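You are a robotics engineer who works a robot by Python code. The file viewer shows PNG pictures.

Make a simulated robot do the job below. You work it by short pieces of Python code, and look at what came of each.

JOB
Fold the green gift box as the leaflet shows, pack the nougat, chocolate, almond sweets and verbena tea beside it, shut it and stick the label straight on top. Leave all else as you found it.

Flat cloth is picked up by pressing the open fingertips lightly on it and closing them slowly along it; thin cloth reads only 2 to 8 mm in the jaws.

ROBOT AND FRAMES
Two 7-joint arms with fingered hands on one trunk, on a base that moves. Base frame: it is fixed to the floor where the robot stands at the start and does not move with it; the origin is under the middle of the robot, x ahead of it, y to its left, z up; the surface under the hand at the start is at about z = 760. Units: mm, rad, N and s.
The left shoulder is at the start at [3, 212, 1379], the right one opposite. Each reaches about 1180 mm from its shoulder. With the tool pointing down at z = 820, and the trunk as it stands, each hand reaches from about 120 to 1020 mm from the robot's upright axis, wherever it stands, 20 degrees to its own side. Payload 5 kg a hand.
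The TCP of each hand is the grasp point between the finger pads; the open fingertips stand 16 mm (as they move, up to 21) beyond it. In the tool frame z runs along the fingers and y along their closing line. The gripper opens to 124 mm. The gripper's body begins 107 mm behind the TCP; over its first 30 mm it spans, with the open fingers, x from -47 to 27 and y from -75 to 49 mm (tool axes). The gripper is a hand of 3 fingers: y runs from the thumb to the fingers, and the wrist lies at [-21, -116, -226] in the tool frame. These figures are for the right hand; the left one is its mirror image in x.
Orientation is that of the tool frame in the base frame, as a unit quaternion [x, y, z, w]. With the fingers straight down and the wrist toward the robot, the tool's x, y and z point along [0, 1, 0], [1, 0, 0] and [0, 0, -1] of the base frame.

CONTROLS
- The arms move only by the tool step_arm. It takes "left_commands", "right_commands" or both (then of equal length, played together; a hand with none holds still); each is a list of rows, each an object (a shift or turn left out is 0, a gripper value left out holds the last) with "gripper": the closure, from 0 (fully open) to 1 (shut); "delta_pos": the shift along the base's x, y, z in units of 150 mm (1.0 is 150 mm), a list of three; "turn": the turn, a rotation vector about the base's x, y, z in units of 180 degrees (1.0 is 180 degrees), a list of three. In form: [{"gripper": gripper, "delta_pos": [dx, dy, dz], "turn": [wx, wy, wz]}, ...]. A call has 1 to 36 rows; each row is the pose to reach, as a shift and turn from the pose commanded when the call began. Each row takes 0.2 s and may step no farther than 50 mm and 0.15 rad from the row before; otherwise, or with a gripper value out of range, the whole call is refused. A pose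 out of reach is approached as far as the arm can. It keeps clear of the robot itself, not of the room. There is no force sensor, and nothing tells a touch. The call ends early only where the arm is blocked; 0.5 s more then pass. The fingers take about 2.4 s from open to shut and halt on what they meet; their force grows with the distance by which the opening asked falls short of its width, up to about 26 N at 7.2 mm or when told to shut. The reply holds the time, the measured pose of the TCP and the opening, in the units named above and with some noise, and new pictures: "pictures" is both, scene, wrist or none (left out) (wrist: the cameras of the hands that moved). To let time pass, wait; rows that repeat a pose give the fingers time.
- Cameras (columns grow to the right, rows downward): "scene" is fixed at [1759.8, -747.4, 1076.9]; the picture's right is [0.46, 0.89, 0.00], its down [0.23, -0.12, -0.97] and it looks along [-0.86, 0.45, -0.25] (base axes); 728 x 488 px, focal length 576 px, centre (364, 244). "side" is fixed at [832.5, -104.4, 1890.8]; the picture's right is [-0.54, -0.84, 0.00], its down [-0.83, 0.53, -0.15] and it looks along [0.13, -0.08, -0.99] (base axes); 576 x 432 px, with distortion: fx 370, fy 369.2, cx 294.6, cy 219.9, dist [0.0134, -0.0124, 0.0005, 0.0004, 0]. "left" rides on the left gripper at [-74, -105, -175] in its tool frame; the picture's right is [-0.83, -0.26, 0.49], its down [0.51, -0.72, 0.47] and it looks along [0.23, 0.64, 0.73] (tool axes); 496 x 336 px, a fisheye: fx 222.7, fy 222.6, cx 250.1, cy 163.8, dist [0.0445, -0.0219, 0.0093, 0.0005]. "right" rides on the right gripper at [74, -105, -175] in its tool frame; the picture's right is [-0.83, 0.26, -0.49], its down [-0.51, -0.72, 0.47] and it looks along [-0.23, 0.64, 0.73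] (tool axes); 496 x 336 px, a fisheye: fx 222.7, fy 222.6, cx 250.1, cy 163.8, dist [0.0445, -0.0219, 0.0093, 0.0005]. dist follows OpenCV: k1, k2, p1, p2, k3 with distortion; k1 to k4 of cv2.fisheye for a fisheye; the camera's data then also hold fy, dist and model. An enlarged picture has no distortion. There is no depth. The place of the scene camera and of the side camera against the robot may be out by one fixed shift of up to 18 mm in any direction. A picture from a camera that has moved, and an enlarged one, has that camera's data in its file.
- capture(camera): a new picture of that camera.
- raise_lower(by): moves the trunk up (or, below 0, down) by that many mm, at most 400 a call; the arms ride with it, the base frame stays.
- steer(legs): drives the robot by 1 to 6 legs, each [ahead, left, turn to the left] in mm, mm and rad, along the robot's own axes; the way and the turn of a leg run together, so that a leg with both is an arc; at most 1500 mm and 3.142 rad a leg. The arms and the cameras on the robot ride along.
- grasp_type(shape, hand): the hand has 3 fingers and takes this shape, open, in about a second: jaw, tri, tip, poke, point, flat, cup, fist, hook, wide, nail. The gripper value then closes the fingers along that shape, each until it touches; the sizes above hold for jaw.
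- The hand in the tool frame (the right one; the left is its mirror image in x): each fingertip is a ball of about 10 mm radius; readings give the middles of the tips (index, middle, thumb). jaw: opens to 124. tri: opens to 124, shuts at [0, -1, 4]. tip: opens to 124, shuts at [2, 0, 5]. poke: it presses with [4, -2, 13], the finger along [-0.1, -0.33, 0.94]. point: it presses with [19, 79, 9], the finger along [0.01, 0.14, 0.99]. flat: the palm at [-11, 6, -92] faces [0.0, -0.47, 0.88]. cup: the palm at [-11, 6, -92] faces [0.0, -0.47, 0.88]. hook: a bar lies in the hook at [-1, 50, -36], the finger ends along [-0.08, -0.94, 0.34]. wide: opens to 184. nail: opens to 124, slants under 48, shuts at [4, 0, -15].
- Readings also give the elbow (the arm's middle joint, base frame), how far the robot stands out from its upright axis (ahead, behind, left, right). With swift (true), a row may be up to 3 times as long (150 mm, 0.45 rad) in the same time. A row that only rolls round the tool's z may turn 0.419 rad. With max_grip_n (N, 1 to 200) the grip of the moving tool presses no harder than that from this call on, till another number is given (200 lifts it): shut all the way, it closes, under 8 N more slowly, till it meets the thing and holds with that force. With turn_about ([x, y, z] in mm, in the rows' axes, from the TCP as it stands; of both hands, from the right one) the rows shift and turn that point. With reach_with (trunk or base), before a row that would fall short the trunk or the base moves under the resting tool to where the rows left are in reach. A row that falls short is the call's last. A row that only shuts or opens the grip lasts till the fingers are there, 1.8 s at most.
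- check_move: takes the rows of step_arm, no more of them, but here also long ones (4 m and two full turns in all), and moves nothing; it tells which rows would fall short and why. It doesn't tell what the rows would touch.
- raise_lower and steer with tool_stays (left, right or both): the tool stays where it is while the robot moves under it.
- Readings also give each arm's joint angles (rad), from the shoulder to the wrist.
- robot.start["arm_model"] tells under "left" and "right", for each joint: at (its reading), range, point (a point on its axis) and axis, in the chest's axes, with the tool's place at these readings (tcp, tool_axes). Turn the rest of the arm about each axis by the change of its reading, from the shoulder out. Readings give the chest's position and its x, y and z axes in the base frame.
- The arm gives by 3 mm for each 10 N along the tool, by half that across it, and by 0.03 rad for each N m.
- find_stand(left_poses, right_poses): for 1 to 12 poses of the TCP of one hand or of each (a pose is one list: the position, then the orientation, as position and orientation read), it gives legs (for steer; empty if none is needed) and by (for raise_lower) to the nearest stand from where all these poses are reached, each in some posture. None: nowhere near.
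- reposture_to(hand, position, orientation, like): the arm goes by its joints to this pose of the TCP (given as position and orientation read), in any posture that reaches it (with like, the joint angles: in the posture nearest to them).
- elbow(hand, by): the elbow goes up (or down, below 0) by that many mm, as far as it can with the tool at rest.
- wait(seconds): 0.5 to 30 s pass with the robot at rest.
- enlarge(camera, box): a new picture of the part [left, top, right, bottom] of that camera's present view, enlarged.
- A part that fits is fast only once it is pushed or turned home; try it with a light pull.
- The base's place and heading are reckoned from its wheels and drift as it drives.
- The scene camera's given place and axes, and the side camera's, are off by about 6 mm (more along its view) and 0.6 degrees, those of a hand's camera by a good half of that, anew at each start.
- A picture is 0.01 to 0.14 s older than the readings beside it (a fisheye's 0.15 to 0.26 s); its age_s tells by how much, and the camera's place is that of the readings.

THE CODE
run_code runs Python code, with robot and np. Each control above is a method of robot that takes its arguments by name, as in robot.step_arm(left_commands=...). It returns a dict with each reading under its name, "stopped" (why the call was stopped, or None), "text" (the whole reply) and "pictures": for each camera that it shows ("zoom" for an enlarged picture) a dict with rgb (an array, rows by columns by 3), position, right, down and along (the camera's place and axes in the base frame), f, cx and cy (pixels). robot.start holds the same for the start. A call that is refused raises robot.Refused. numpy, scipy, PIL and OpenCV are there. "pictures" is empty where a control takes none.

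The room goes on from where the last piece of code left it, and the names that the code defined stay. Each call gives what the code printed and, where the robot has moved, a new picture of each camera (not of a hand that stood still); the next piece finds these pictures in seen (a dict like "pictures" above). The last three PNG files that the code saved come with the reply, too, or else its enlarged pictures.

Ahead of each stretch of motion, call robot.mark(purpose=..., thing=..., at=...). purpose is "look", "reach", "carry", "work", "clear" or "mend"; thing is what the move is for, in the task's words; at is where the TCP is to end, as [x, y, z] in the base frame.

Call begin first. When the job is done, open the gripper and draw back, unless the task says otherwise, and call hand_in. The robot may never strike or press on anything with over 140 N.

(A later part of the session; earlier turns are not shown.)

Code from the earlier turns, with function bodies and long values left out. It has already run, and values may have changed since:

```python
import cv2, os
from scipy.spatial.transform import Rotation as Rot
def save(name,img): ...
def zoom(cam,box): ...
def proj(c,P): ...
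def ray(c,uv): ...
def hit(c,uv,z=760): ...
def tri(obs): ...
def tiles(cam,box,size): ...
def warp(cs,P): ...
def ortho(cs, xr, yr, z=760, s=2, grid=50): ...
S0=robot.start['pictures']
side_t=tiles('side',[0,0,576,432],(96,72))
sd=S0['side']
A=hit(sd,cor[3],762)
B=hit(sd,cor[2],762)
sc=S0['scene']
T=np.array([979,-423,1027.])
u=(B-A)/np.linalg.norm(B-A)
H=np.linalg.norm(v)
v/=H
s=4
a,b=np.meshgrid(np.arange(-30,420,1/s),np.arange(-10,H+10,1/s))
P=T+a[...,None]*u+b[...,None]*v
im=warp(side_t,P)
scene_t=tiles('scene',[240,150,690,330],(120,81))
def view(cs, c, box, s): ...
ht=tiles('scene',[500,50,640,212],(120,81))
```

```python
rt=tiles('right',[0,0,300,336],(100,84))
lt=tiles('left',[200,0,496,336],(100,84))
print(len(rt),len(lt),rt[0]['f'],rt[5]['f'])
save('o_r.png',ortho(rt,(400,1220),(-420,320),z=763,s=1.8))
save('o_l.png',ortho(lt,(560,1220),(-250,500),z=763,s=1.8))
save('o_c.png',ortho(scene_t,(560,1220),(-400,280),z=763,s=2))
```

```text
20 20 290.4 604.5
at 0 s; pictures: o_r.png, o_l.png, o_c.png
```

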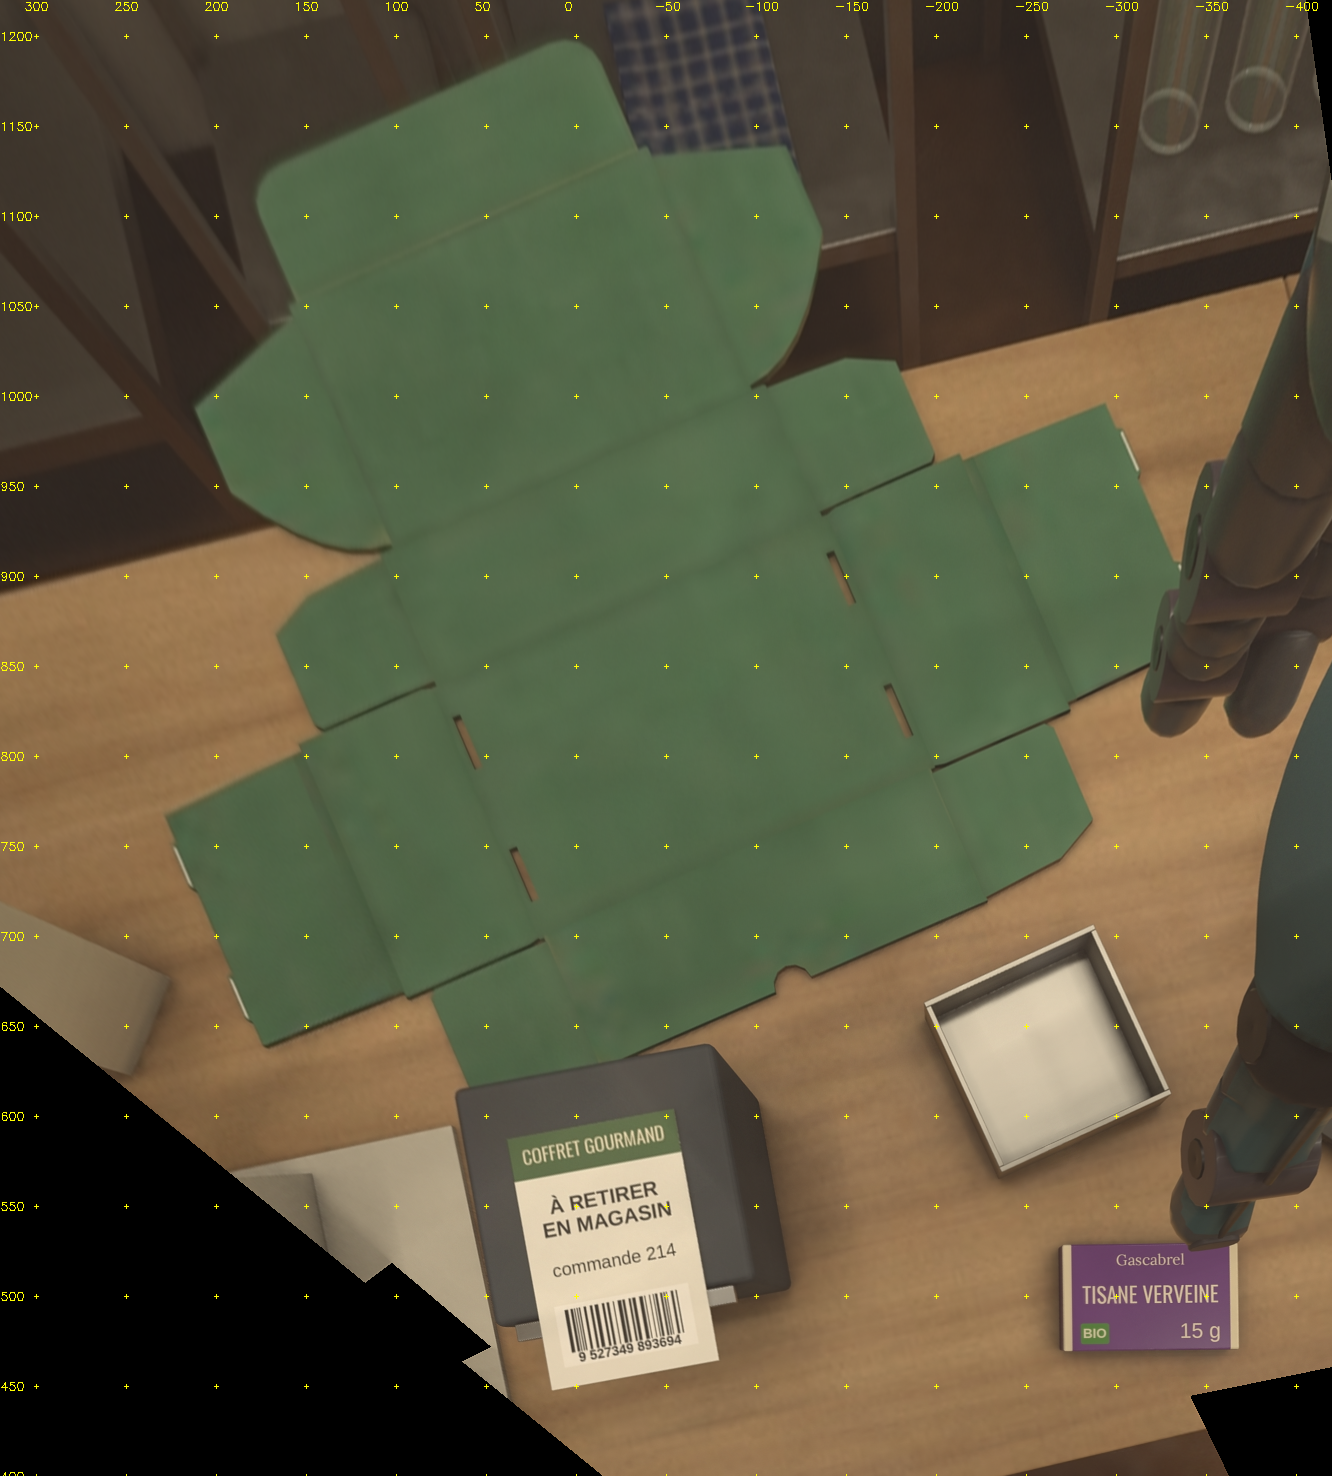

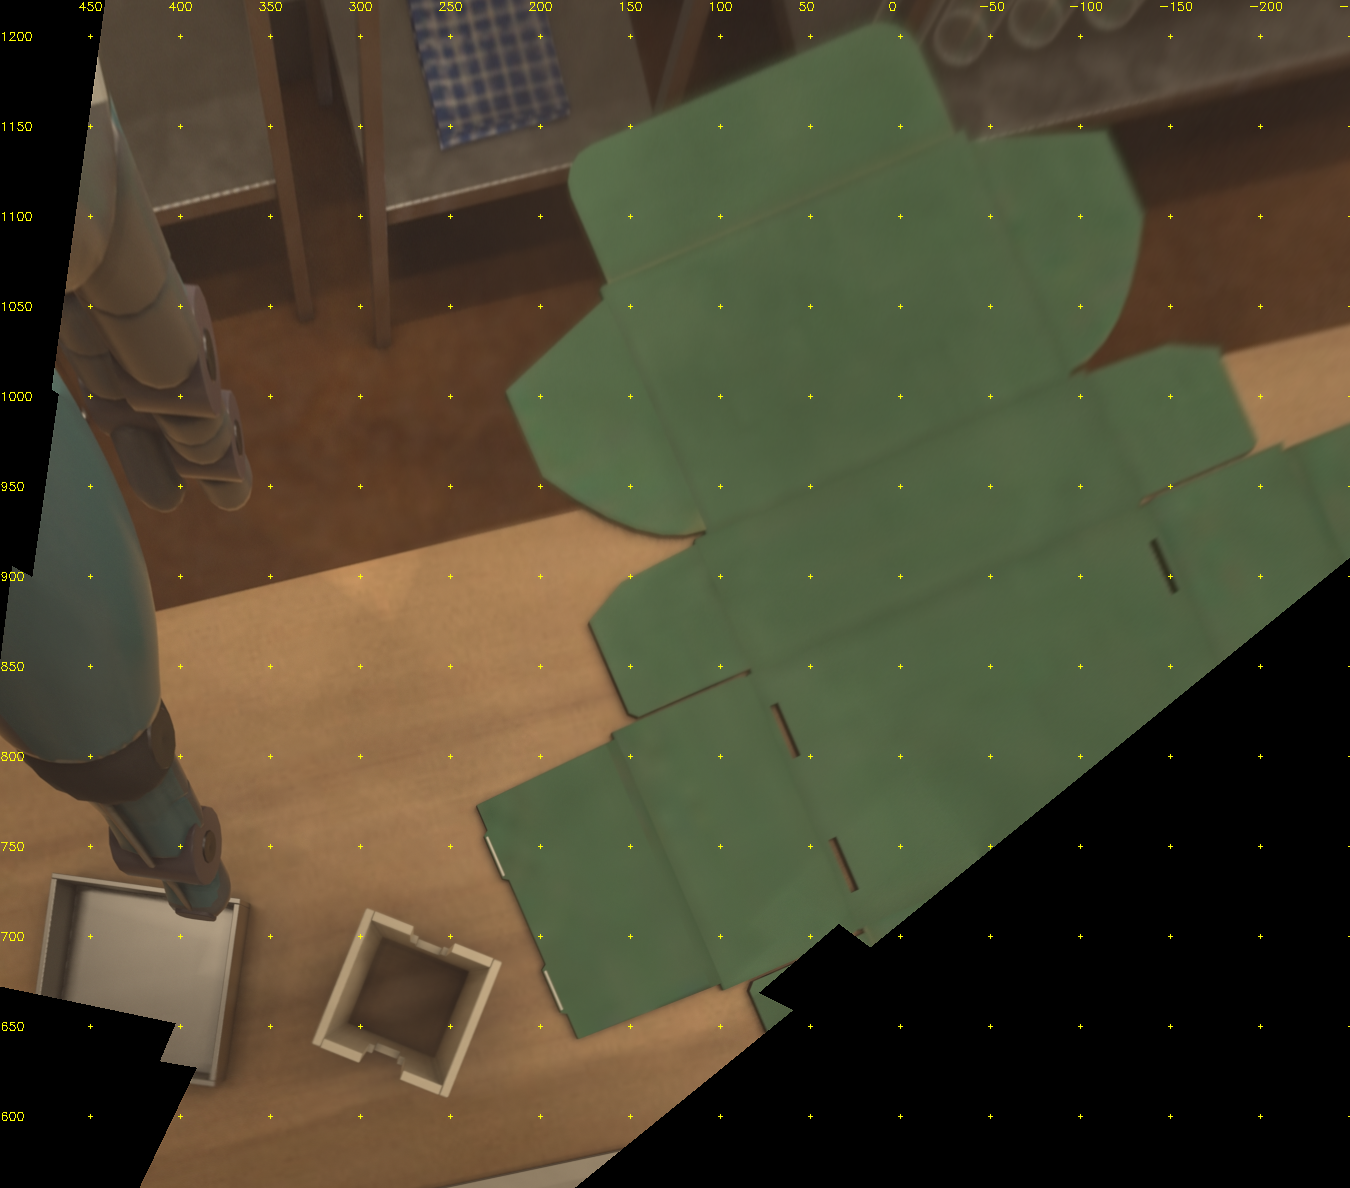

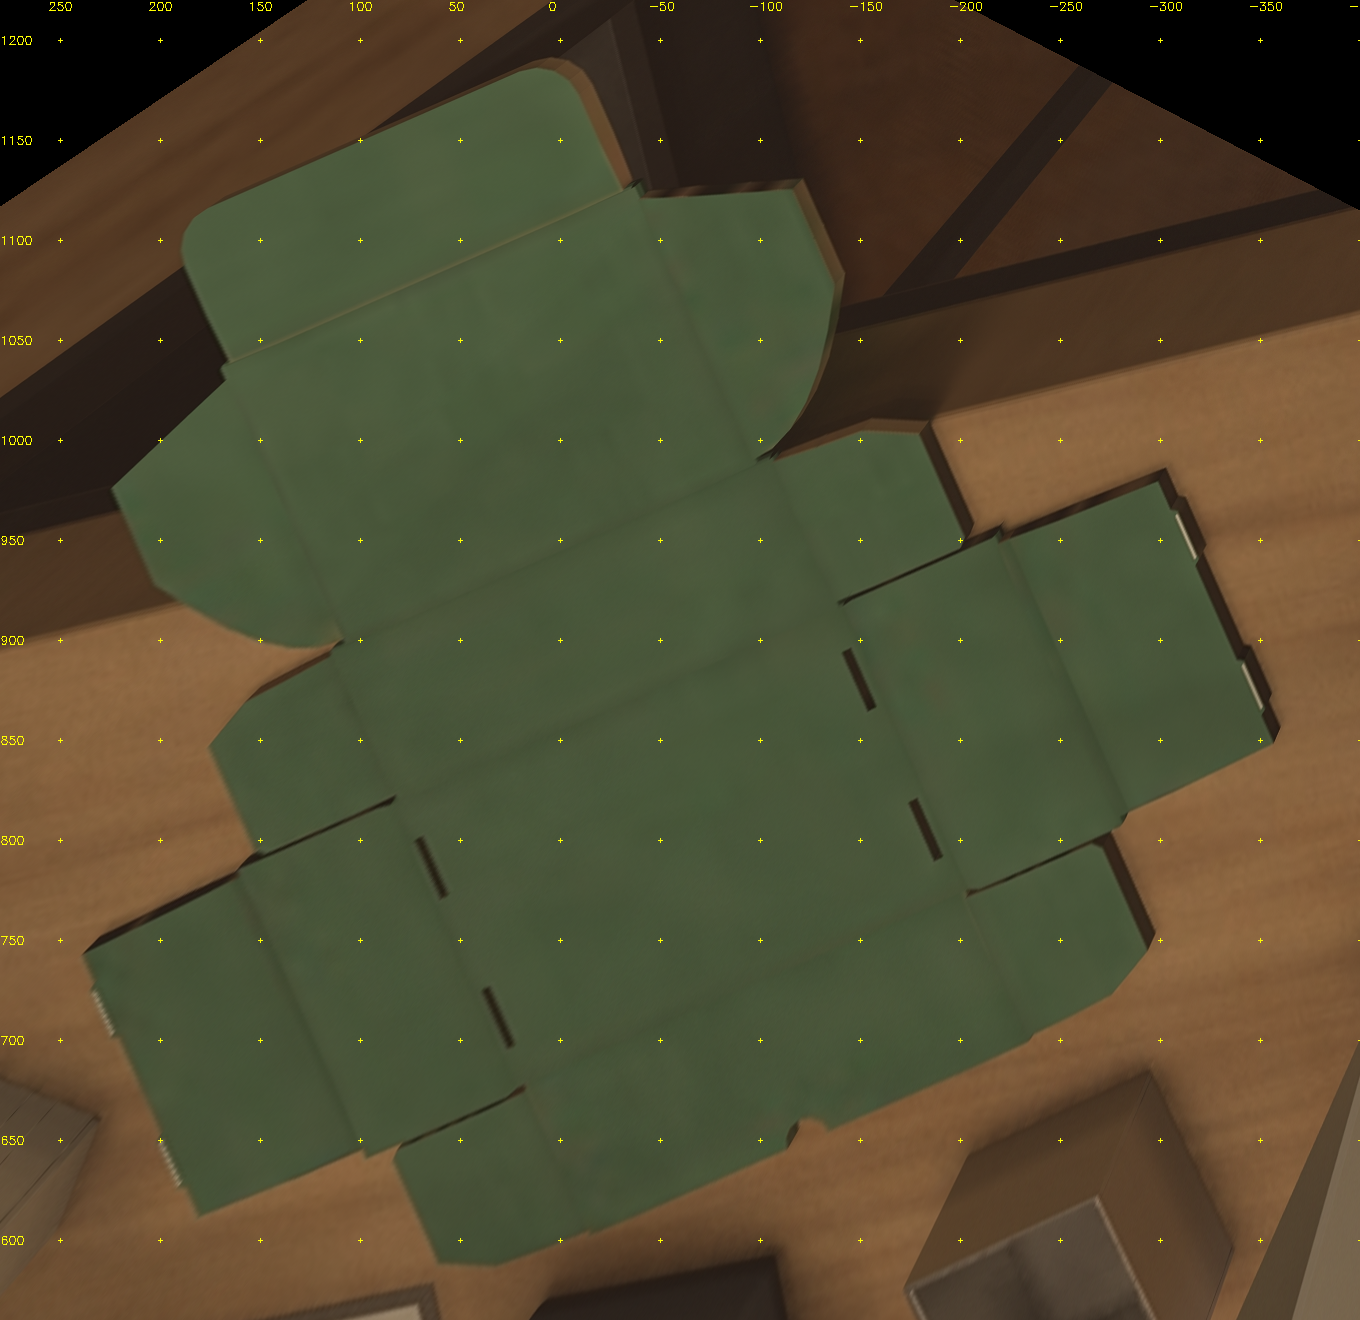

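```python
from scipy.optimize import least_squares
np.set_printoptions(precision=2,suppress=True,linewidth=160)
def o2w(px,top,left,s,z): return np.array([top-px[1]/s,left-px[0]/s,z])
obs_px={
'side':((1220,280,2.2,760),{1:(93,1025),2:(216,1313),3:(1267,524),4:(1389,812),5:(131,515),6:(872,199),7:(232,799),8:(1007,468),9:(1250,1038),10:(472,935),11:(542,1101),12:(938,735),13:(1010,901),14:(916,305)}),
'right':((1220,320,1.8,763),{1:(166,816),2:(267,1046),3:(1106,404),5:(195,408),6:(787,146),7:(277,634),8:(896,361),9:(1092,820),10:(467,742),11:(524,875),12:(841,577),13:(898,710),14:(822,232)}),
'left':((1220,500,1.8,763),{1:(478,805),2:(578,1038),5:(506,391),6:(1108,131),7:(590,624),8:(1221,347),10:(785,730),11:(844,864),12:(1164,566),14:(1144,213)}),
'scene':((1220,280,2,763),{1:(83,954),2:(200,1216),3:(1158,482),4:(1273,743),5:(111,488),6:(794,190),7:(209,746),8:(919,435),9:(1147,950),10:(431,868),11:(498,1018),12:(859,680),13:(925,829),14:(834,286)})}
def cmat(c): return np.stack([c['right'],c['down'],c['along']],1)
def camdir(c,P):
    d=cmat(c).T@(P-c['position']); return d/np.linalg.norm(d)
OBS=[]
for cam,(pr,pts) in obs_px.items():
    for k,px in pts.items(): OBS.append((cam,k,camdir(S0[cam],o2w(px,*pr))))
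def pose(r,h): return np.array(r[h+'_position'],float),Rot.from_quat(r[h+'_orientation']).as_matrix()
def tips(r,h):
    p,R=pose(r,h); return p+np.array(r[h+'_fingertips'])@R.T
print(tips(robot.start,'left'),tips(robot.start,'right'))
ht2=tiles('scene',[270,90,390,200],(120,81))
def mark(im,uvs,col=(255,0,0)):
    im=im.copy()
    for uv in uvs: cv2.drawMarker(im,(int(round(uv[0])),int(round(uv[1]))),col,cv2.MARKER_CROSS,9,1)
    return im
im=view(ht2,sc,[270,90,350,200],8)
save('a.png',mark(im,(proj(sc,tips(robot.start,'right'))-[270,90])*8))
im=view(ht,sc,[540,140,620,200],10)
save('b.png',mark(im,(proj(sc,tips(robot.start,'left'))-[540,140])*10))
sdp={k:v for k,v in sd.items() if k not in('model','dist','fy')}
im1=view(side_t,sdp,[110,355,200,432],8); im1=mark(im1,(proj(sdp,tips(robot.start,'left'))-[110,355])*8)
im2=view(side_t,sdp,[370,285,460,362],8); im2=mark(im2,(proj(sdp,tips(robot.start,'right'))-[370,285])*8)
save('c.png',np.hstack([im1,im2]))
```

```text
[[850.4 337.1 867.6]
 [851.  362.1 867.4]
 [707.4 346.  870.5]] [[ 660.99 -266.2   941.69]
 [ 662.23 -291.7   941.43]
 [ 517.2  -275.31  942.8 ]]
at 0 s; pictures: a.png, b.png, c.png
```

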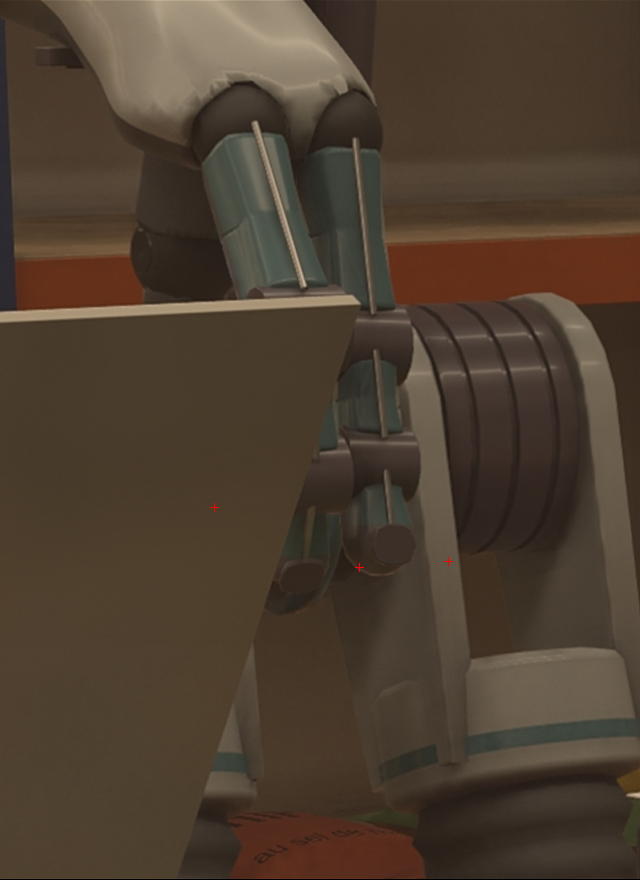

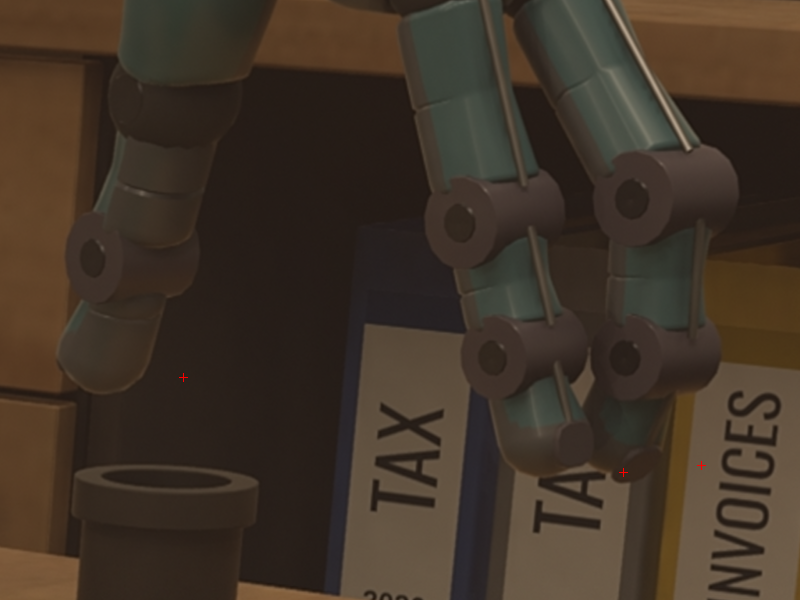

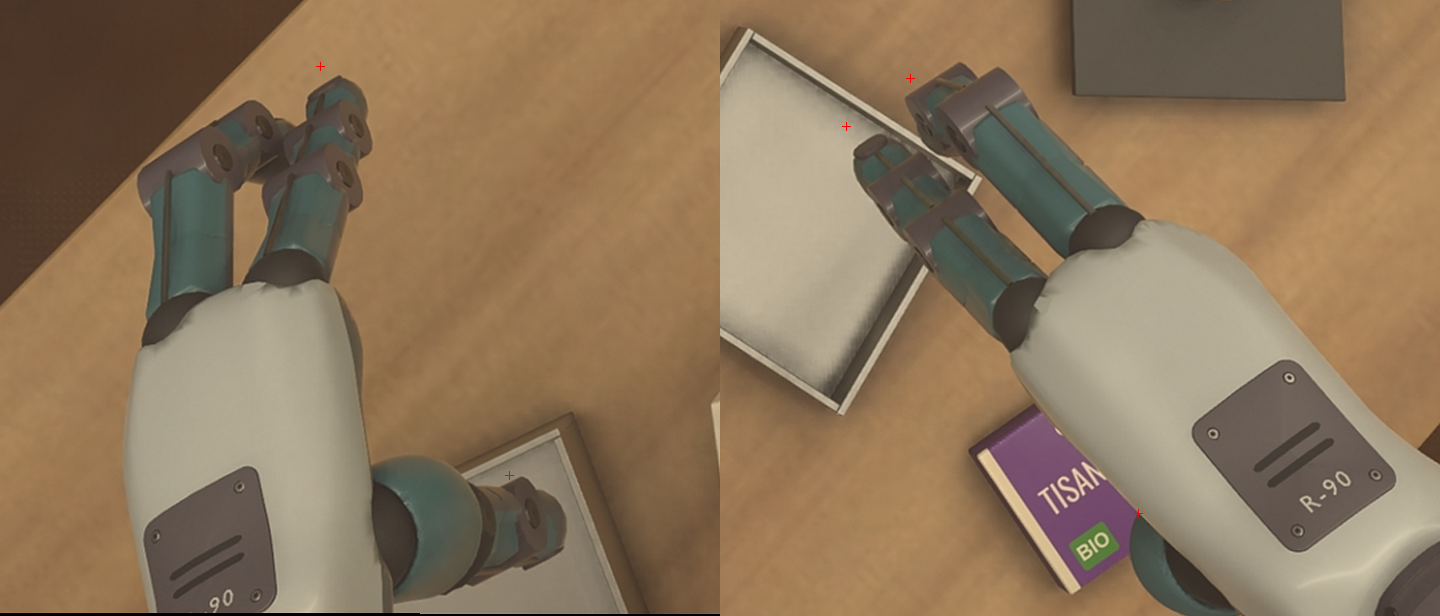

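```python
def lookat(c,P,f,size=(500,500),up=None):
    a=np.asarray(P,float)-c['position'];a/=np.linalg.norm(a)
    dn=c['down'] if up is None else -np.asarray(up,float)
    r=np.cross(dn,a);r/=np.linalg.norm(r);d=np.cross(a,r)
    return dict(position=c['position'],right=r,down=d,along=a,f=f,cx=size[0]/2,cy=size[1]/2,size=size)
def render(cs,vc):
    return view(cs,vc,[0,0,vc['size'][0],vc['size'][1]],1)
ims=[];VC={}
for h,ts in(('left',lt+tiles('left',[150,100,300,320],(100,84))),('right',rt+tiles('right',[200,100,350,320],(100,84)))):
    c=S0[h];tp=tips(robot.start,h)
    vc=lookat(c,(tp[0]+tp[2])/2*0.6+tp[2]*0.4,1100,(600,1000));VC[h]=vc
    im=render(ts,vc)
    for p in tp:
        uv=proj(vc,p);cv2.circle(im,(int(uv[0]),int(uv[1])),int(1100*10/np.linalg.norm(p-c['position'])),(255,0,0),1)
        print(h,uv)
    ims.append(im)
save('a.png',np.hstack(ims))
```

```text
left [197.56  88.53]
left [109.37 146.73]
left [355.7  723.72]
right [407.85  83.39]
right [498.53 141.47]
right [241.66 725.37]
at 0 s; pictures: a.png
```

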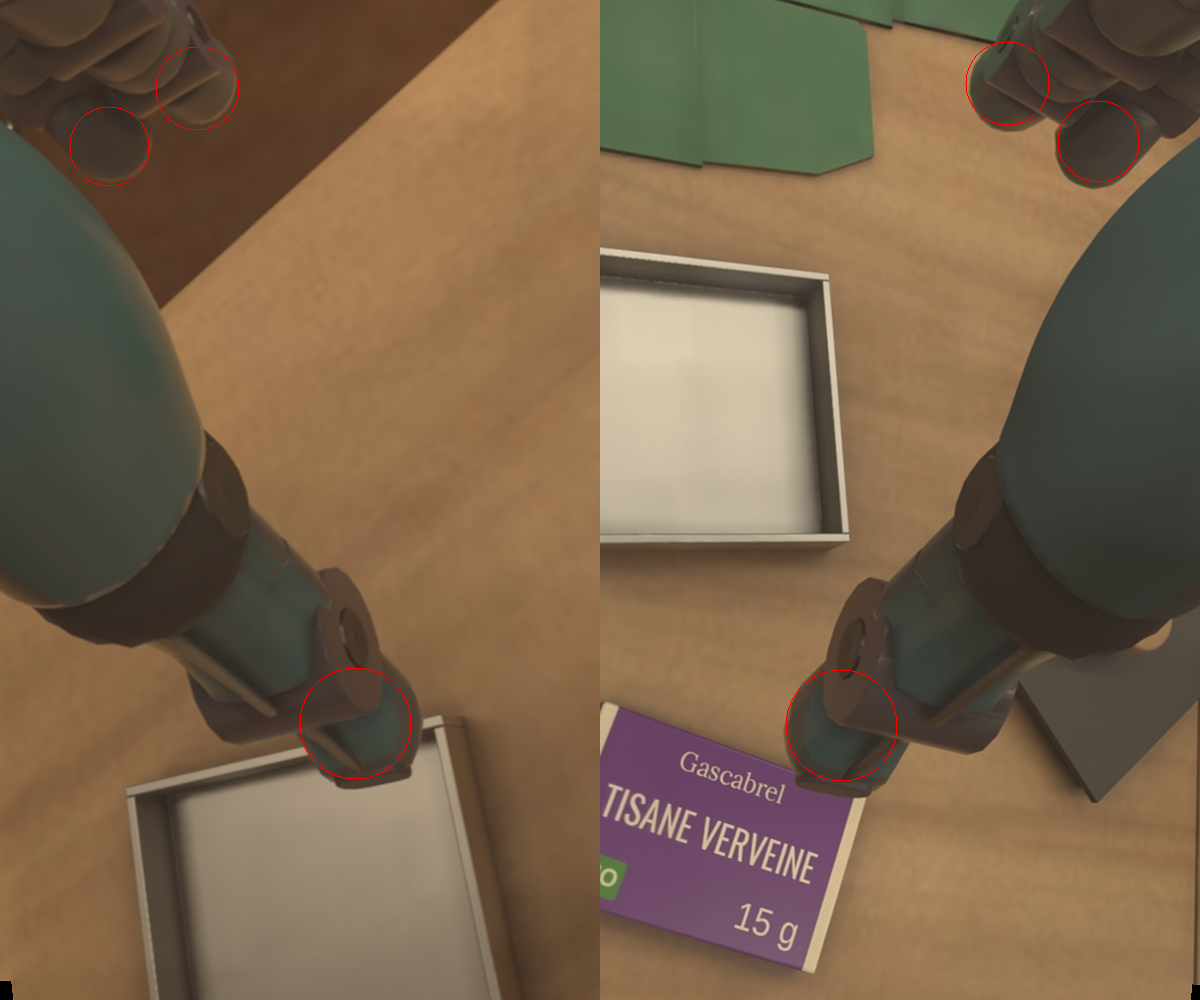

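```python
TL=tips(robot.start,'left');TR=tips(robot.start,'right')
FIX=[]
def addfix(cam,vc,uv,P,sig): FIX.append((cam,cmat(S0[cam]).T@ray(vc,uv),P,sig))
for uv,P in zip([(196,84),(107,142),(366,724)],TL): addfix('left',VC['left'],uv,P,1.0)
for uv,P in zip([(412,89),(496,147),(240,726)],TR): addfix('right',VC['right'],uv,P,1.0)
for uv,P in zip([(540,432),(625,438),(105,349)],TL): addfix('scene',sc,np.array(uv)/10+[540,140],P,1.2)
addfix('scene',sc,np.array((378,538))/8+[270,90],TR[0],1.2)
addfix('side',sdp,np.array((337,108))/8+[110,355],TL[0],1.5)
addfix('side',sdp,np.array((538,520))/8+[110,355],TL[2],1.5)
addfix('side',sdp,np.array((882-720,165))/8+[370,285],TR[0],1.5)
cams=['side','scene','left','right']
P0={k:o2w(px,*obs_px['side'][0])+[15,0,3] for k,px in obs_px['side'][1].items()}
keys=sorted(P0)
def corr(c,x):
    M=cmat(c);M2=M@Rot.from_rotvec(x[3:6]).as_matrix()
    d=dict(c);d['position']=c['position']+M@x[:3];d['right'],d['down'],d['along']=M2.T
    return d
def res(x):
    C={n:corr(S0[n],x[6*i:6*i+6]) for i,n in enumerate(cams)}
    sh=x[24:27];zt=x[27];P=x[28:].reshape(-1,3);r=[]
    for cam,k,d in OBS:
        p=P[keys.index(k)];dist=np.linalg.norm(p-C[cam]['position'])
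        r+=list((camdir(C[cam],p)-d)*dist/0.5)
    for cam,d,p,sg in FIX:
        dist=np.linalg.norm(p-C[cam]['position']);r+=list((camdir(C[cam],p)-d)*dist/sg)
    for i,n in enumerate(cams):
        if i<2: r+=list((C[n]['position']-S0[n]['position']-sh)/5)+list(x[6*i+3:6*i+6]/0.008)
        else: r+=list(x[6*i:6*i+3]/2.5)+list(x[6*i+3:6*i+6]/0.005)
    r+=list(sh/10)
    for k in keys:
        if k not in(5,6,14): r.append((P[keys.index(k),2]-zt)/0.4)
    return np.array(r)
x0=np.r_[np.zeros(27),763,np.concatenate([P0[k] for k in keys])]
so=least_squares(res,x0,x_scale='jac');x=so.x
print(so.cost,len(so.fun))
CORR={n:x[6*i:6*i+6].copy() for i,n in enumerate(cams)}
for n in cams: print(n,corr(S0[n],CORR[n])['position']-S0[n]['position'],np.degrees(CORR[n][3:]))
print(x[24:28]);PB=dict(zip(keys,x[28:].reshape(-1,3)))
for k in keys: print(k,PB[k])
cov=np.linalg.inv(so.jac.T@so.jac);print('sd z',np.sqrt(cov[27,27]),np.sqrt(np.diag(cov))[28:34])
```

```text
21.83411405836056 230
side [ 9.2   2.55 -7.72] [ 0.34 -0.15  0.01]
scene [ 4.52  8.24 -5.95] [0.03 0.34 0.27]
left [-0.67  1.12 -0.34] [0.01 0.08 0.33]
right [ 0.39 -0.12  1.96] [-0.01 -0.3   0.28]
[  6.1    4.8   -6.08 762.02]
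1 [771.27 235.94 762.06]
2 [641.53 180.23 761.85]
3 [ 997.31 -292.94  761.99]
4 [ 867.28 -347.94  761.98]
5 [1001.07  219.31  761.93]
6 [1143.59 -115.07  761.61]
7 [872.79 173.2  761.89]
8 [1022.34 -175.89  762.07]
9 [ 765.51 -285.1   762.01]
10 [811.76  65.36 762.08]
11 [737.08  33.43 762.14]
12 [ 901.83 -144.91  762.03]
13 [ 827.35 -176.88  762.09]
14 [1096.26 -134.47  761.7 ]
sd z 0.6118658432230352 [0.57 0.55 0.64 0.57 0.57 0.64]
at 0 s; pictures: none, as the robot has not moved
```

```python
def fixc(c,n): return corr(c,CORR[n])
_zoom=zoom
def zoom(cam,box): return fixc(_zoom(cam,box),cam)
side_t=[fixc(c,'side') for c in side_t];scene_t=[fixc(c,'scene') for c in scene_t];rt=[fixc(c,'right') for c in rt];lt=[fixc(c,'left') for c in lt]
SD=fixc(sdp,'side');SC=fixc(sc,'scene');SDr=fixc(sd,'side')
O=np.mean([PB[k] for k in(10,11,12,13)],0)
vv=(PB[1]+PB[2]-PB[3]-PB[4]);yaw=np.arctan2(-vv[0],vv[1]);print(O,np.degrees(yaw))
def Rz(a): return Rot.from_rotvec([0,0,a]).as_matrix()
class Fr:
    def __init__(s,O,yaw): s.O=np.array(O,float);s.yaw=yaw;s.R=Rz(yaw)
    def w(s,p): return s.O+np.asarray(p,float)@s.R.T
    def b(s,p): return (np.asarray(p,float)-s.O)@s.R
BX=Fr([O[0],O[1],759.3],yaw)
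for k in keys: print(k,BX.b(PB[k]))
def bortho(cs,ur,vr,w=2.7,s=2,grid=20,F=None,lab=2):
    F=F or BX
    V,U=np.meshgrid(np.arange(vr[1],vr[0],-1/s),np.arange(ur[1],ur[0],-1/s))
    im=warp(cs,F.w(np.stack([U,V,np.full_like(U,w)],-1)))
    if grid:
        us=np.arange(np.ceil(ur[0]/grid)*grid,ur[1],grid);vs=np.arange(np.ceil(vr[0]/grid)*grid,vr[1],grid)
        for x in us:
            r=int(round((ur[1]-x)*s))
            if round(x/grid)%lab==0: cv2.putText(im,str(int(x)),(0,r+4),0,.4,(255,255,0),1)
            for y in vs: cv2.circle(im,(int(round((vr[1]-y)*s)),r),1,(255,255,0),-1)
        for y in vs:
            if round(y/grid)%lab==0: cv2.putText(im,str(int(y)),(int(round((vr[1]-y)*s))-10,10),0,.4,(255,255,0),1)
    return im
im=bortho(side_t,(-180,400),(-310,310),s=2.5)
g=im.astype(float);g=np.clip((g-[88,112,78])*2.2+[88,112,78],0,255).astype(np.uint8)
save('a.png',g)
ht3=tiles('scene',[360,90,560,230],(120,81))
save('b.png',view(ht3,SC,[360,95,560,230],6))
```

```text
[819.51 -55.75 762.09] 23.142410028308735
1 [ 70.28 287.18   2.76]
2 [-70.91 286.94   2.55]
3 [  70.28 -287.98    2.69]
4 [ -70.9  -287.46    2.68]
5 [275.05 181.57   2.63]
6 [ 274.69 -181.92    2.31]
7 [138.98 189.59   2.59]
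8 [ 139.3  -190.19    2.77]
9 [-139.79 -189.68    2.71]
10 [ 40.48 114.41   2.78]
11 [-40.74 114.4    2.84]
12 [  40.66 -114.34    2.73]
13 [ -40.39 -114.47    2.79]
14 [ 223.54 -181.16    2.4 ]
at 0 s; pictures: a.png, b.png
```

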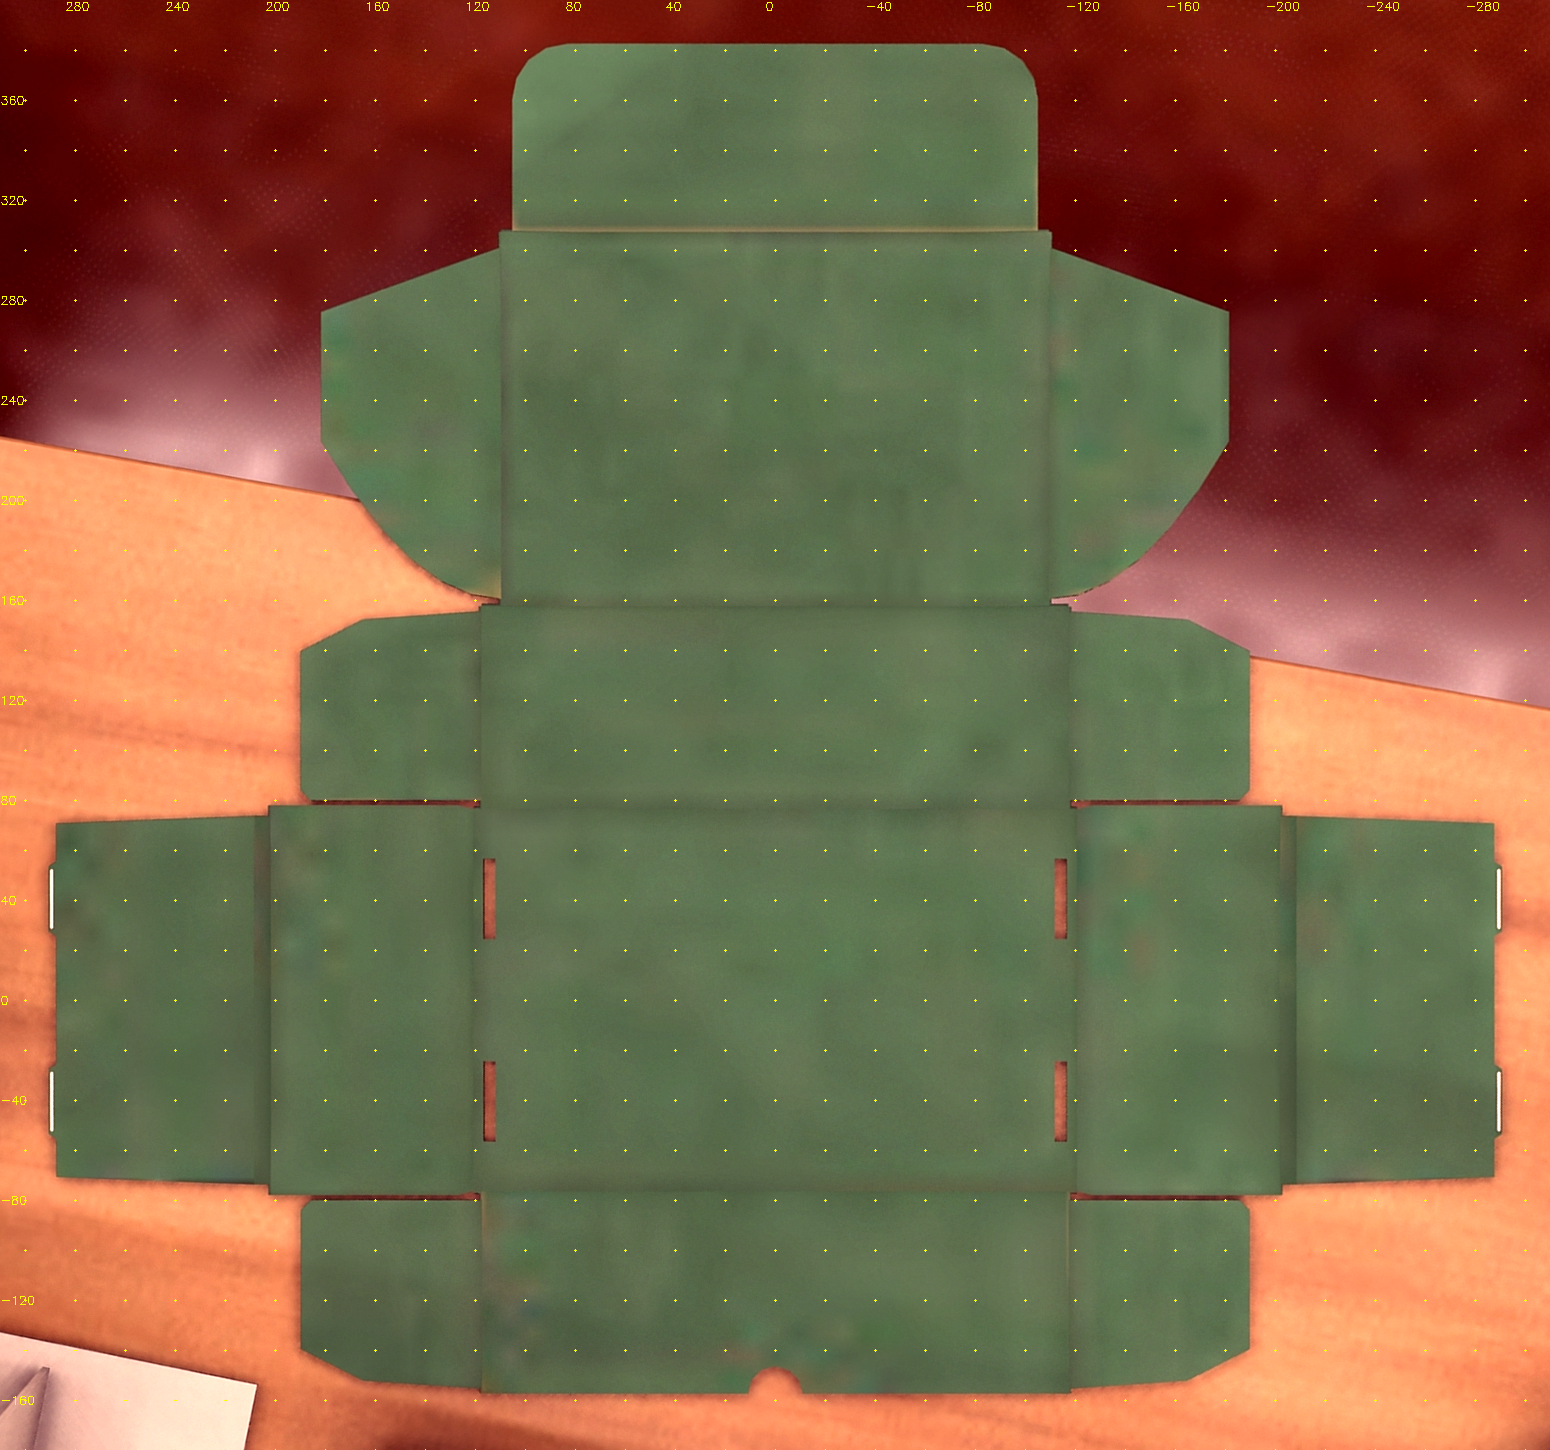

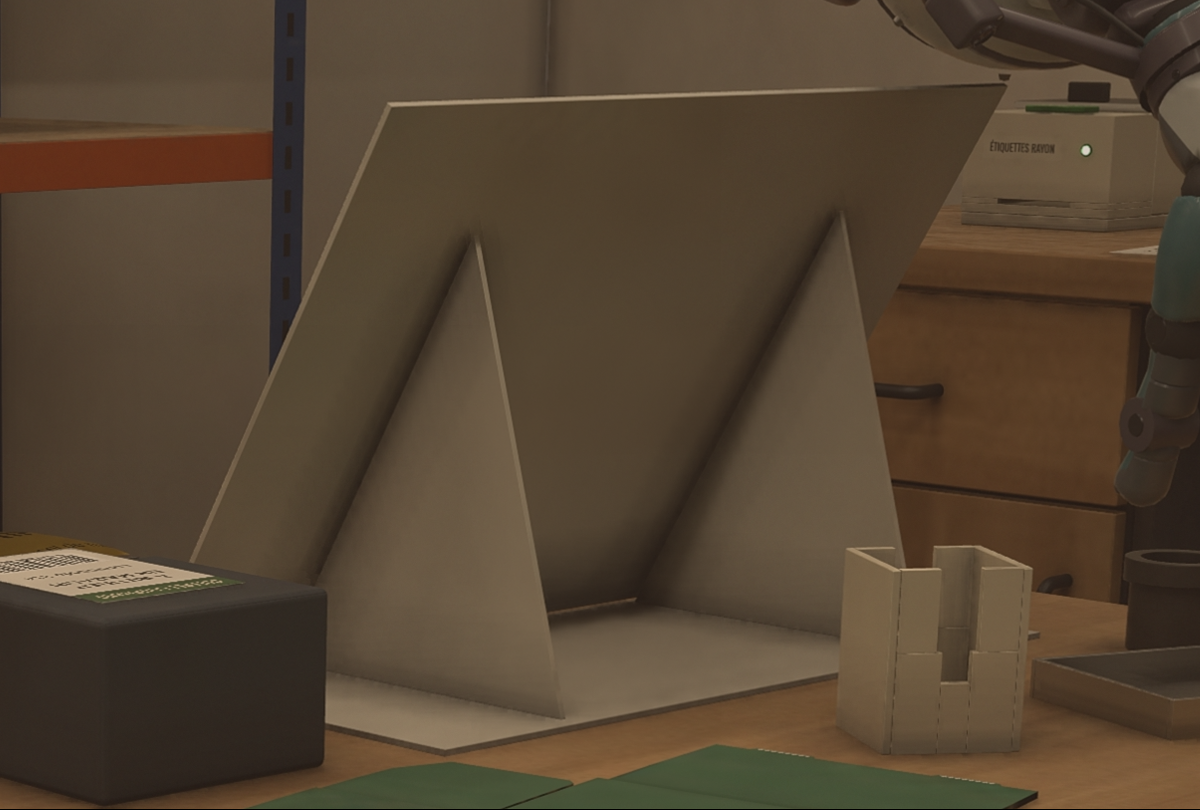

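```python
save('a.png',ortho(side_t,(350,1100),(-1000,450),z=759.3,s=1.2,grid=50))
def planehit(c,uv,P,n):
    d=ray(c,uv);return c['position']+d*((np.array(P)-c['position'])@n)/(d@n)
c0=hit(SC,np.array([445,748])/6+[360,95],762);c1=hit(SC,np.array([1040,633])/6+[360,95],762)
print(c0,c1);n=(c1-c0)/np.linalg.norm(c1-c0)
t0=planehit(SC,np.array([388,103])/6+[360,95],c0,n);t1=hit(SC,np.array([1005,85])/6+[360,95],t0[2]);print('left stand top',t0,t1,BX.b(t0),BX.b(t1))
print('leaflet corner',tri([(SDr,(372,155)),(SC,(313,128))]))
print('cup top',tri([(SC,np.array([1031,568])/6+[360,95]),(fixc(S0['left'],'left'),proj(S0['left'],o2w((368,910),1220,500,1.8,763)))]))
print('disp',tri([(SC,np.array([105,622])/6+[360,95]),(SDr,proj(sd,np.array([1250-660,600-698,760.])))]))
```

```text
[593.53  76.43 762.  ] [513.48 483.96 762.  ]
left stand top [ 551.8    68.23 1024.37] [ 494.4   455.19 1024.37] [-197.44  219.22  265.07] [-98.14 597.6  265.07]
leaflet corner (array([ 994.59, -417.05, 1023.3 ]), [array([-0.8,  0.2]), array([-1.3, -0.3])])
cup top (array([703.24, 290.72, 836.81]), [array([-0.,  0.]), array([-0., -0.])])
disp (array([622.54, -99.53, 834.95]), [array([1.2, 0.2]), array([ 1., -0.])])
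at 0 s; pictures: a.png
```

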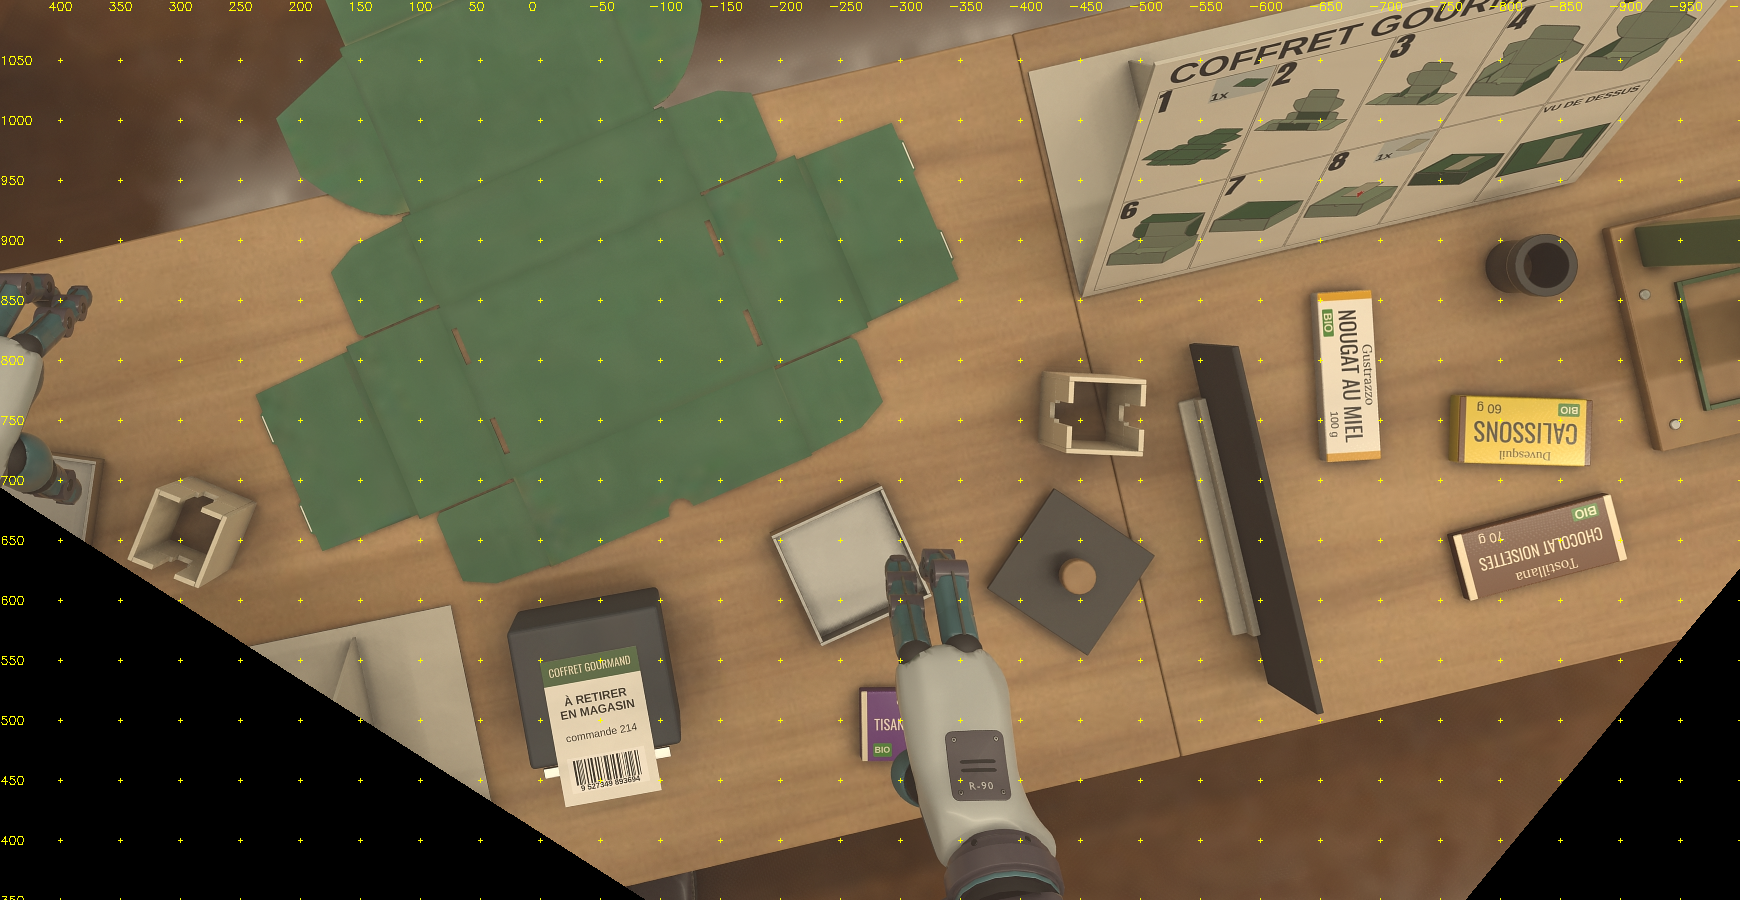

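```python
AM=robot.start['arm_model']
def chest(r): return np.array(r['chest position'],float),np.array(r['chest axes'],float).T
def fk(h,q,ch):
    m=AM[h];R=np.eye(3);t=np.zeros(3);pts=[];axs=[]
    for i in range(7):
        p=R@np.array(m['point'][i])+t;a=R@np.array(m['axis'][i]);a/=np.linalg.norm(a)
        pts.append(p);axs.append(a)
        Ri=Rot.from_rotvec(a*(q[i]-m['at'][i])).as_matrix()
        R=Ri@R;t=Ri@(t-p)+p
    tcp=R@np.array(m['tcp'])+t;Rt=R@np.array(m['tool_axes']).T
    c,C=ch
    return c+C@tcp,C@Rt,c+np.array(pts)@C.T,np.array(axs)@C.T
st=robot.start
for h in('left','right'):
    p,R,pts,axs=fk(h,st[h+'_joint angles'],chest(st));print(p,R.round(2),pts,(pts[5]-p)@R,(pts[6]-p)@R,axs[6]@R)
def arm_spheres(h,q,ch):
    p,R,pts,axs=fk(h,q,ch);S=[]
    for t in np.linspace(0,1,8): S.append((*(pts[1]+(pts[3]-pts[1])*t),62))
    for t in np.linspace(0,.66,8): S.append((*(pts[3]+(pts[5]-pts[3])*t),50))
    for t,rr in((.74,58),(.84,64),(.93,74)): S.append((*(pts[3]+(pts[5]-pts[3])*t),rr))
    S.append((*(pts[5]+axs[5]*25),55));S.append((*(pts[5]-axs[5]*25),55))
    S.append((*pts[6],45))
    return np.array(S)
def hand_spheres(h,p,R):
    sx=1 if h=='right' else -1
    L=[(-21,-70,-165,38),(-15,-45,-140,36),(-10,-15,-118,32),(-5,15,-100,30),(-5,35,-85,28),(0,-45,-85,22),(74,-105,-178,24),(40,-90,-172,12),(10,-80,-168,14)]
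    return np.array([(*(p+R@np.array([x*sx,y,z])),r) for x,y,z,r in L])
def drawS(im,vc,S,col=(255,0,0)):
    for s in S:
        uv=proj(vc,s[:3]);d=(s[:3]-vc['position'])@vc['along']
        if d>1: cv2.circle(im,(int(uv[0]),int(uv[1])),int(vc['f']*s[3]/d),col,1)
    return im
big=[zoom('scene',[150,0,400,170]),zoom('scene',[370,0,630,190])]
ims=[]
for c in big:
    im=c['rgb'].copy()
    for h in('left','right'):
        drawS(im,c,arm_spheres(h,st[h+'_joint angles'],chest(st)));drawS(im,c,hand_spheres(h,*pose(st,h)),(0,255,0))
    ims.append(im)
save('a.png',ims[0]);save('b.png',ims[1])
c=zoom('side',[380,280,576,432]);im=c['rgb'].copy();h='right'
drawS(im,c,arm_spheres(h,st[h+'_joint angles'],chest(st)));drawS(im,c,hand_spheres(h,*pose(st,h)),(0,255,0));save('c.png',im)
```

```text
[779.91 345.85 872.03] [[ 0.  1. -0.]
 [ 1. -0. -0.]
 [-0. -0. -1.]] [[   3.76  128.9  1378.26]
 [   3.76  212.7  1378.26]
 [  70.42  315.82 1303.83]
 [ 256.31  537.22 1131.12]
 [ 395.81  501.79 1107.73]
 [ 664.16  367.45 1097.58]
 [ 697.31  367.47 1053.58]] [  21.33 -115.83 -225.54] [  21.41  -82.67 -181.54] [-0.  -0.6 -0.8]
[ 590.39 -274.8   945.5 ] [[ 0.  1. -0.]
 [ 1. -0. -0.]
 [-0. -0. -1.]] [[   3.76 -127.   1378.26]
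 [   3.76 -210.7  1378.26]
 [  24.19 -279.89 1254.24]
 [ 107.46 -436.98  968.14]
 [ 240.26 -400.54 1016.05]
 [ 475.07 -295.92 1171.29]
 [ 508.08 -295.96 1127.26]] [ -21.31 -115.75 -225.57] [ -21.3   -82.65 -181.6 ] [0.  0.6 0.8]
at 0 s; pictures: a.png, b.png, c.png
```

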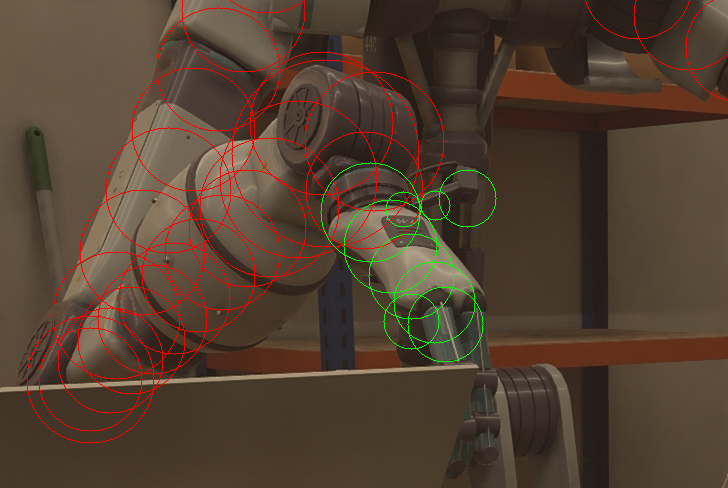

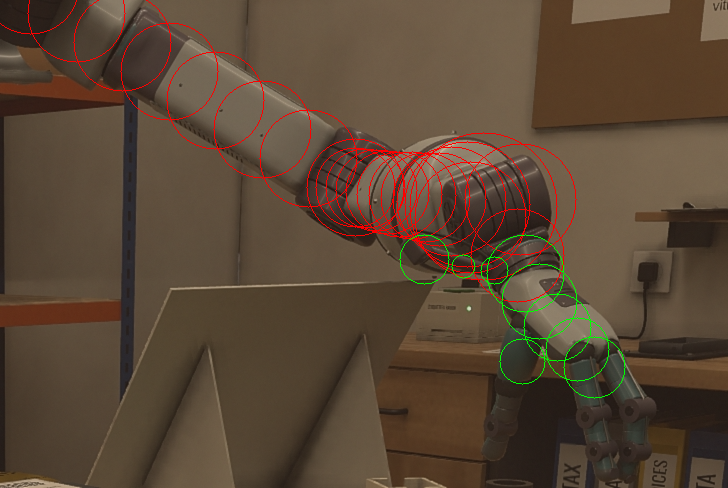

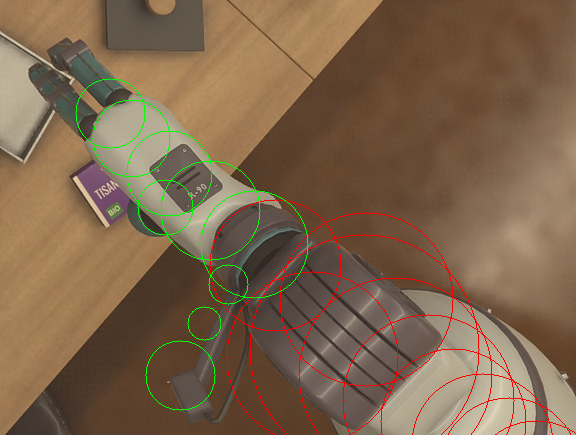

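```python
def arm_spheres(h,q,ch):
    p,R,pts,axs=fk(h,q,ch);S=[]
    for t in np.linspace(0,1,9): S.append((*(pts[1]+(pts[3]-pts[1])*t),58))
    for t in np.linspace(0.3,1,3): S.append((*(pts[3]+(pts[4]-pts[3])*t),48))
    d=(pts[4]-pts[5])/np.linalg.norm(pts[4]-pts[5])
    for t,rr in((250,55),(210,68),(175,76),(140,78),(105,72),(60,52)): S.append((*(pts[5]+d*t),rr))
    S.append((*(pts[5]+axs[5]*22),48));S.append((*(pts[5]-axs[5]*22),48))
    S.append((*pts[6],38))
    return np.array(S)
big=[zoom('scene',[150,0,400,170]),zoom('scene',[420,10,620,150])]
for i,c in enumerate(big):
    im=c['rgb'].copy()
    for h in('left','right'):
        drawS(im,c,arm_spheres(h,st[h+'_joint angles'],chest(st)))
    save('ab'[i]+'.png',im)
c=zoom('scene',[230,250,420,440]);save('c.png',c['rgb'])
def Rtool(yaw,tilt=0,roll=0):
    # yaw of tool y (deg, from base x); tilt: tool z leans toward +y (deg); roll about tool y
    R0=np.array([[0,1,0],[1,0,0],[0,0,-1.]])
    return Rz(np.radians(yaw))@R0@Rot.from_rotvec([-np.radians(tilt),0,0]).as_matrix()@Rot.from_rotvec([0,np.radians(roll),0]).as_matrix()
def pl(p,R): return [float(a) for a in p]+[float(a) for a in Rot.from_matrix(R).as_quat()]
Y=np.degrees(BX.yaw)
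print(Rtool(0,30))
Lp=[pl(BX.w([0,290,15]),Rtool(Y-90)),pl(BX.w([230,160,0]),Rtool(Y+90,-40)),pl(BX.w([0,50,15]),Rtool(Y-70))]
Rp=[pl(BX.w([0,-290,15]),Rtool(Y+90)),pl([780,-665,770],Rtool(90)),pl([735,-795,775],Rtool(0)),pl([640,-815,770],Rtool(15)),pl(BX.w([-150,-30,15]),Rtool(Y))]
print(robot.find_stand(left_poses=Lp,right_poses=Rp)['text'])
```

```text
[[ 0.    0.87  0.5 ]
 [ 1.    0.    0.  ]
 [ 0.    0.5  -0.87]]
legs: [[300.0, -75.0, 0.0]]
by: -100.0
at 0 s; pictures: scene, side, a.png, b.png, c.png
```

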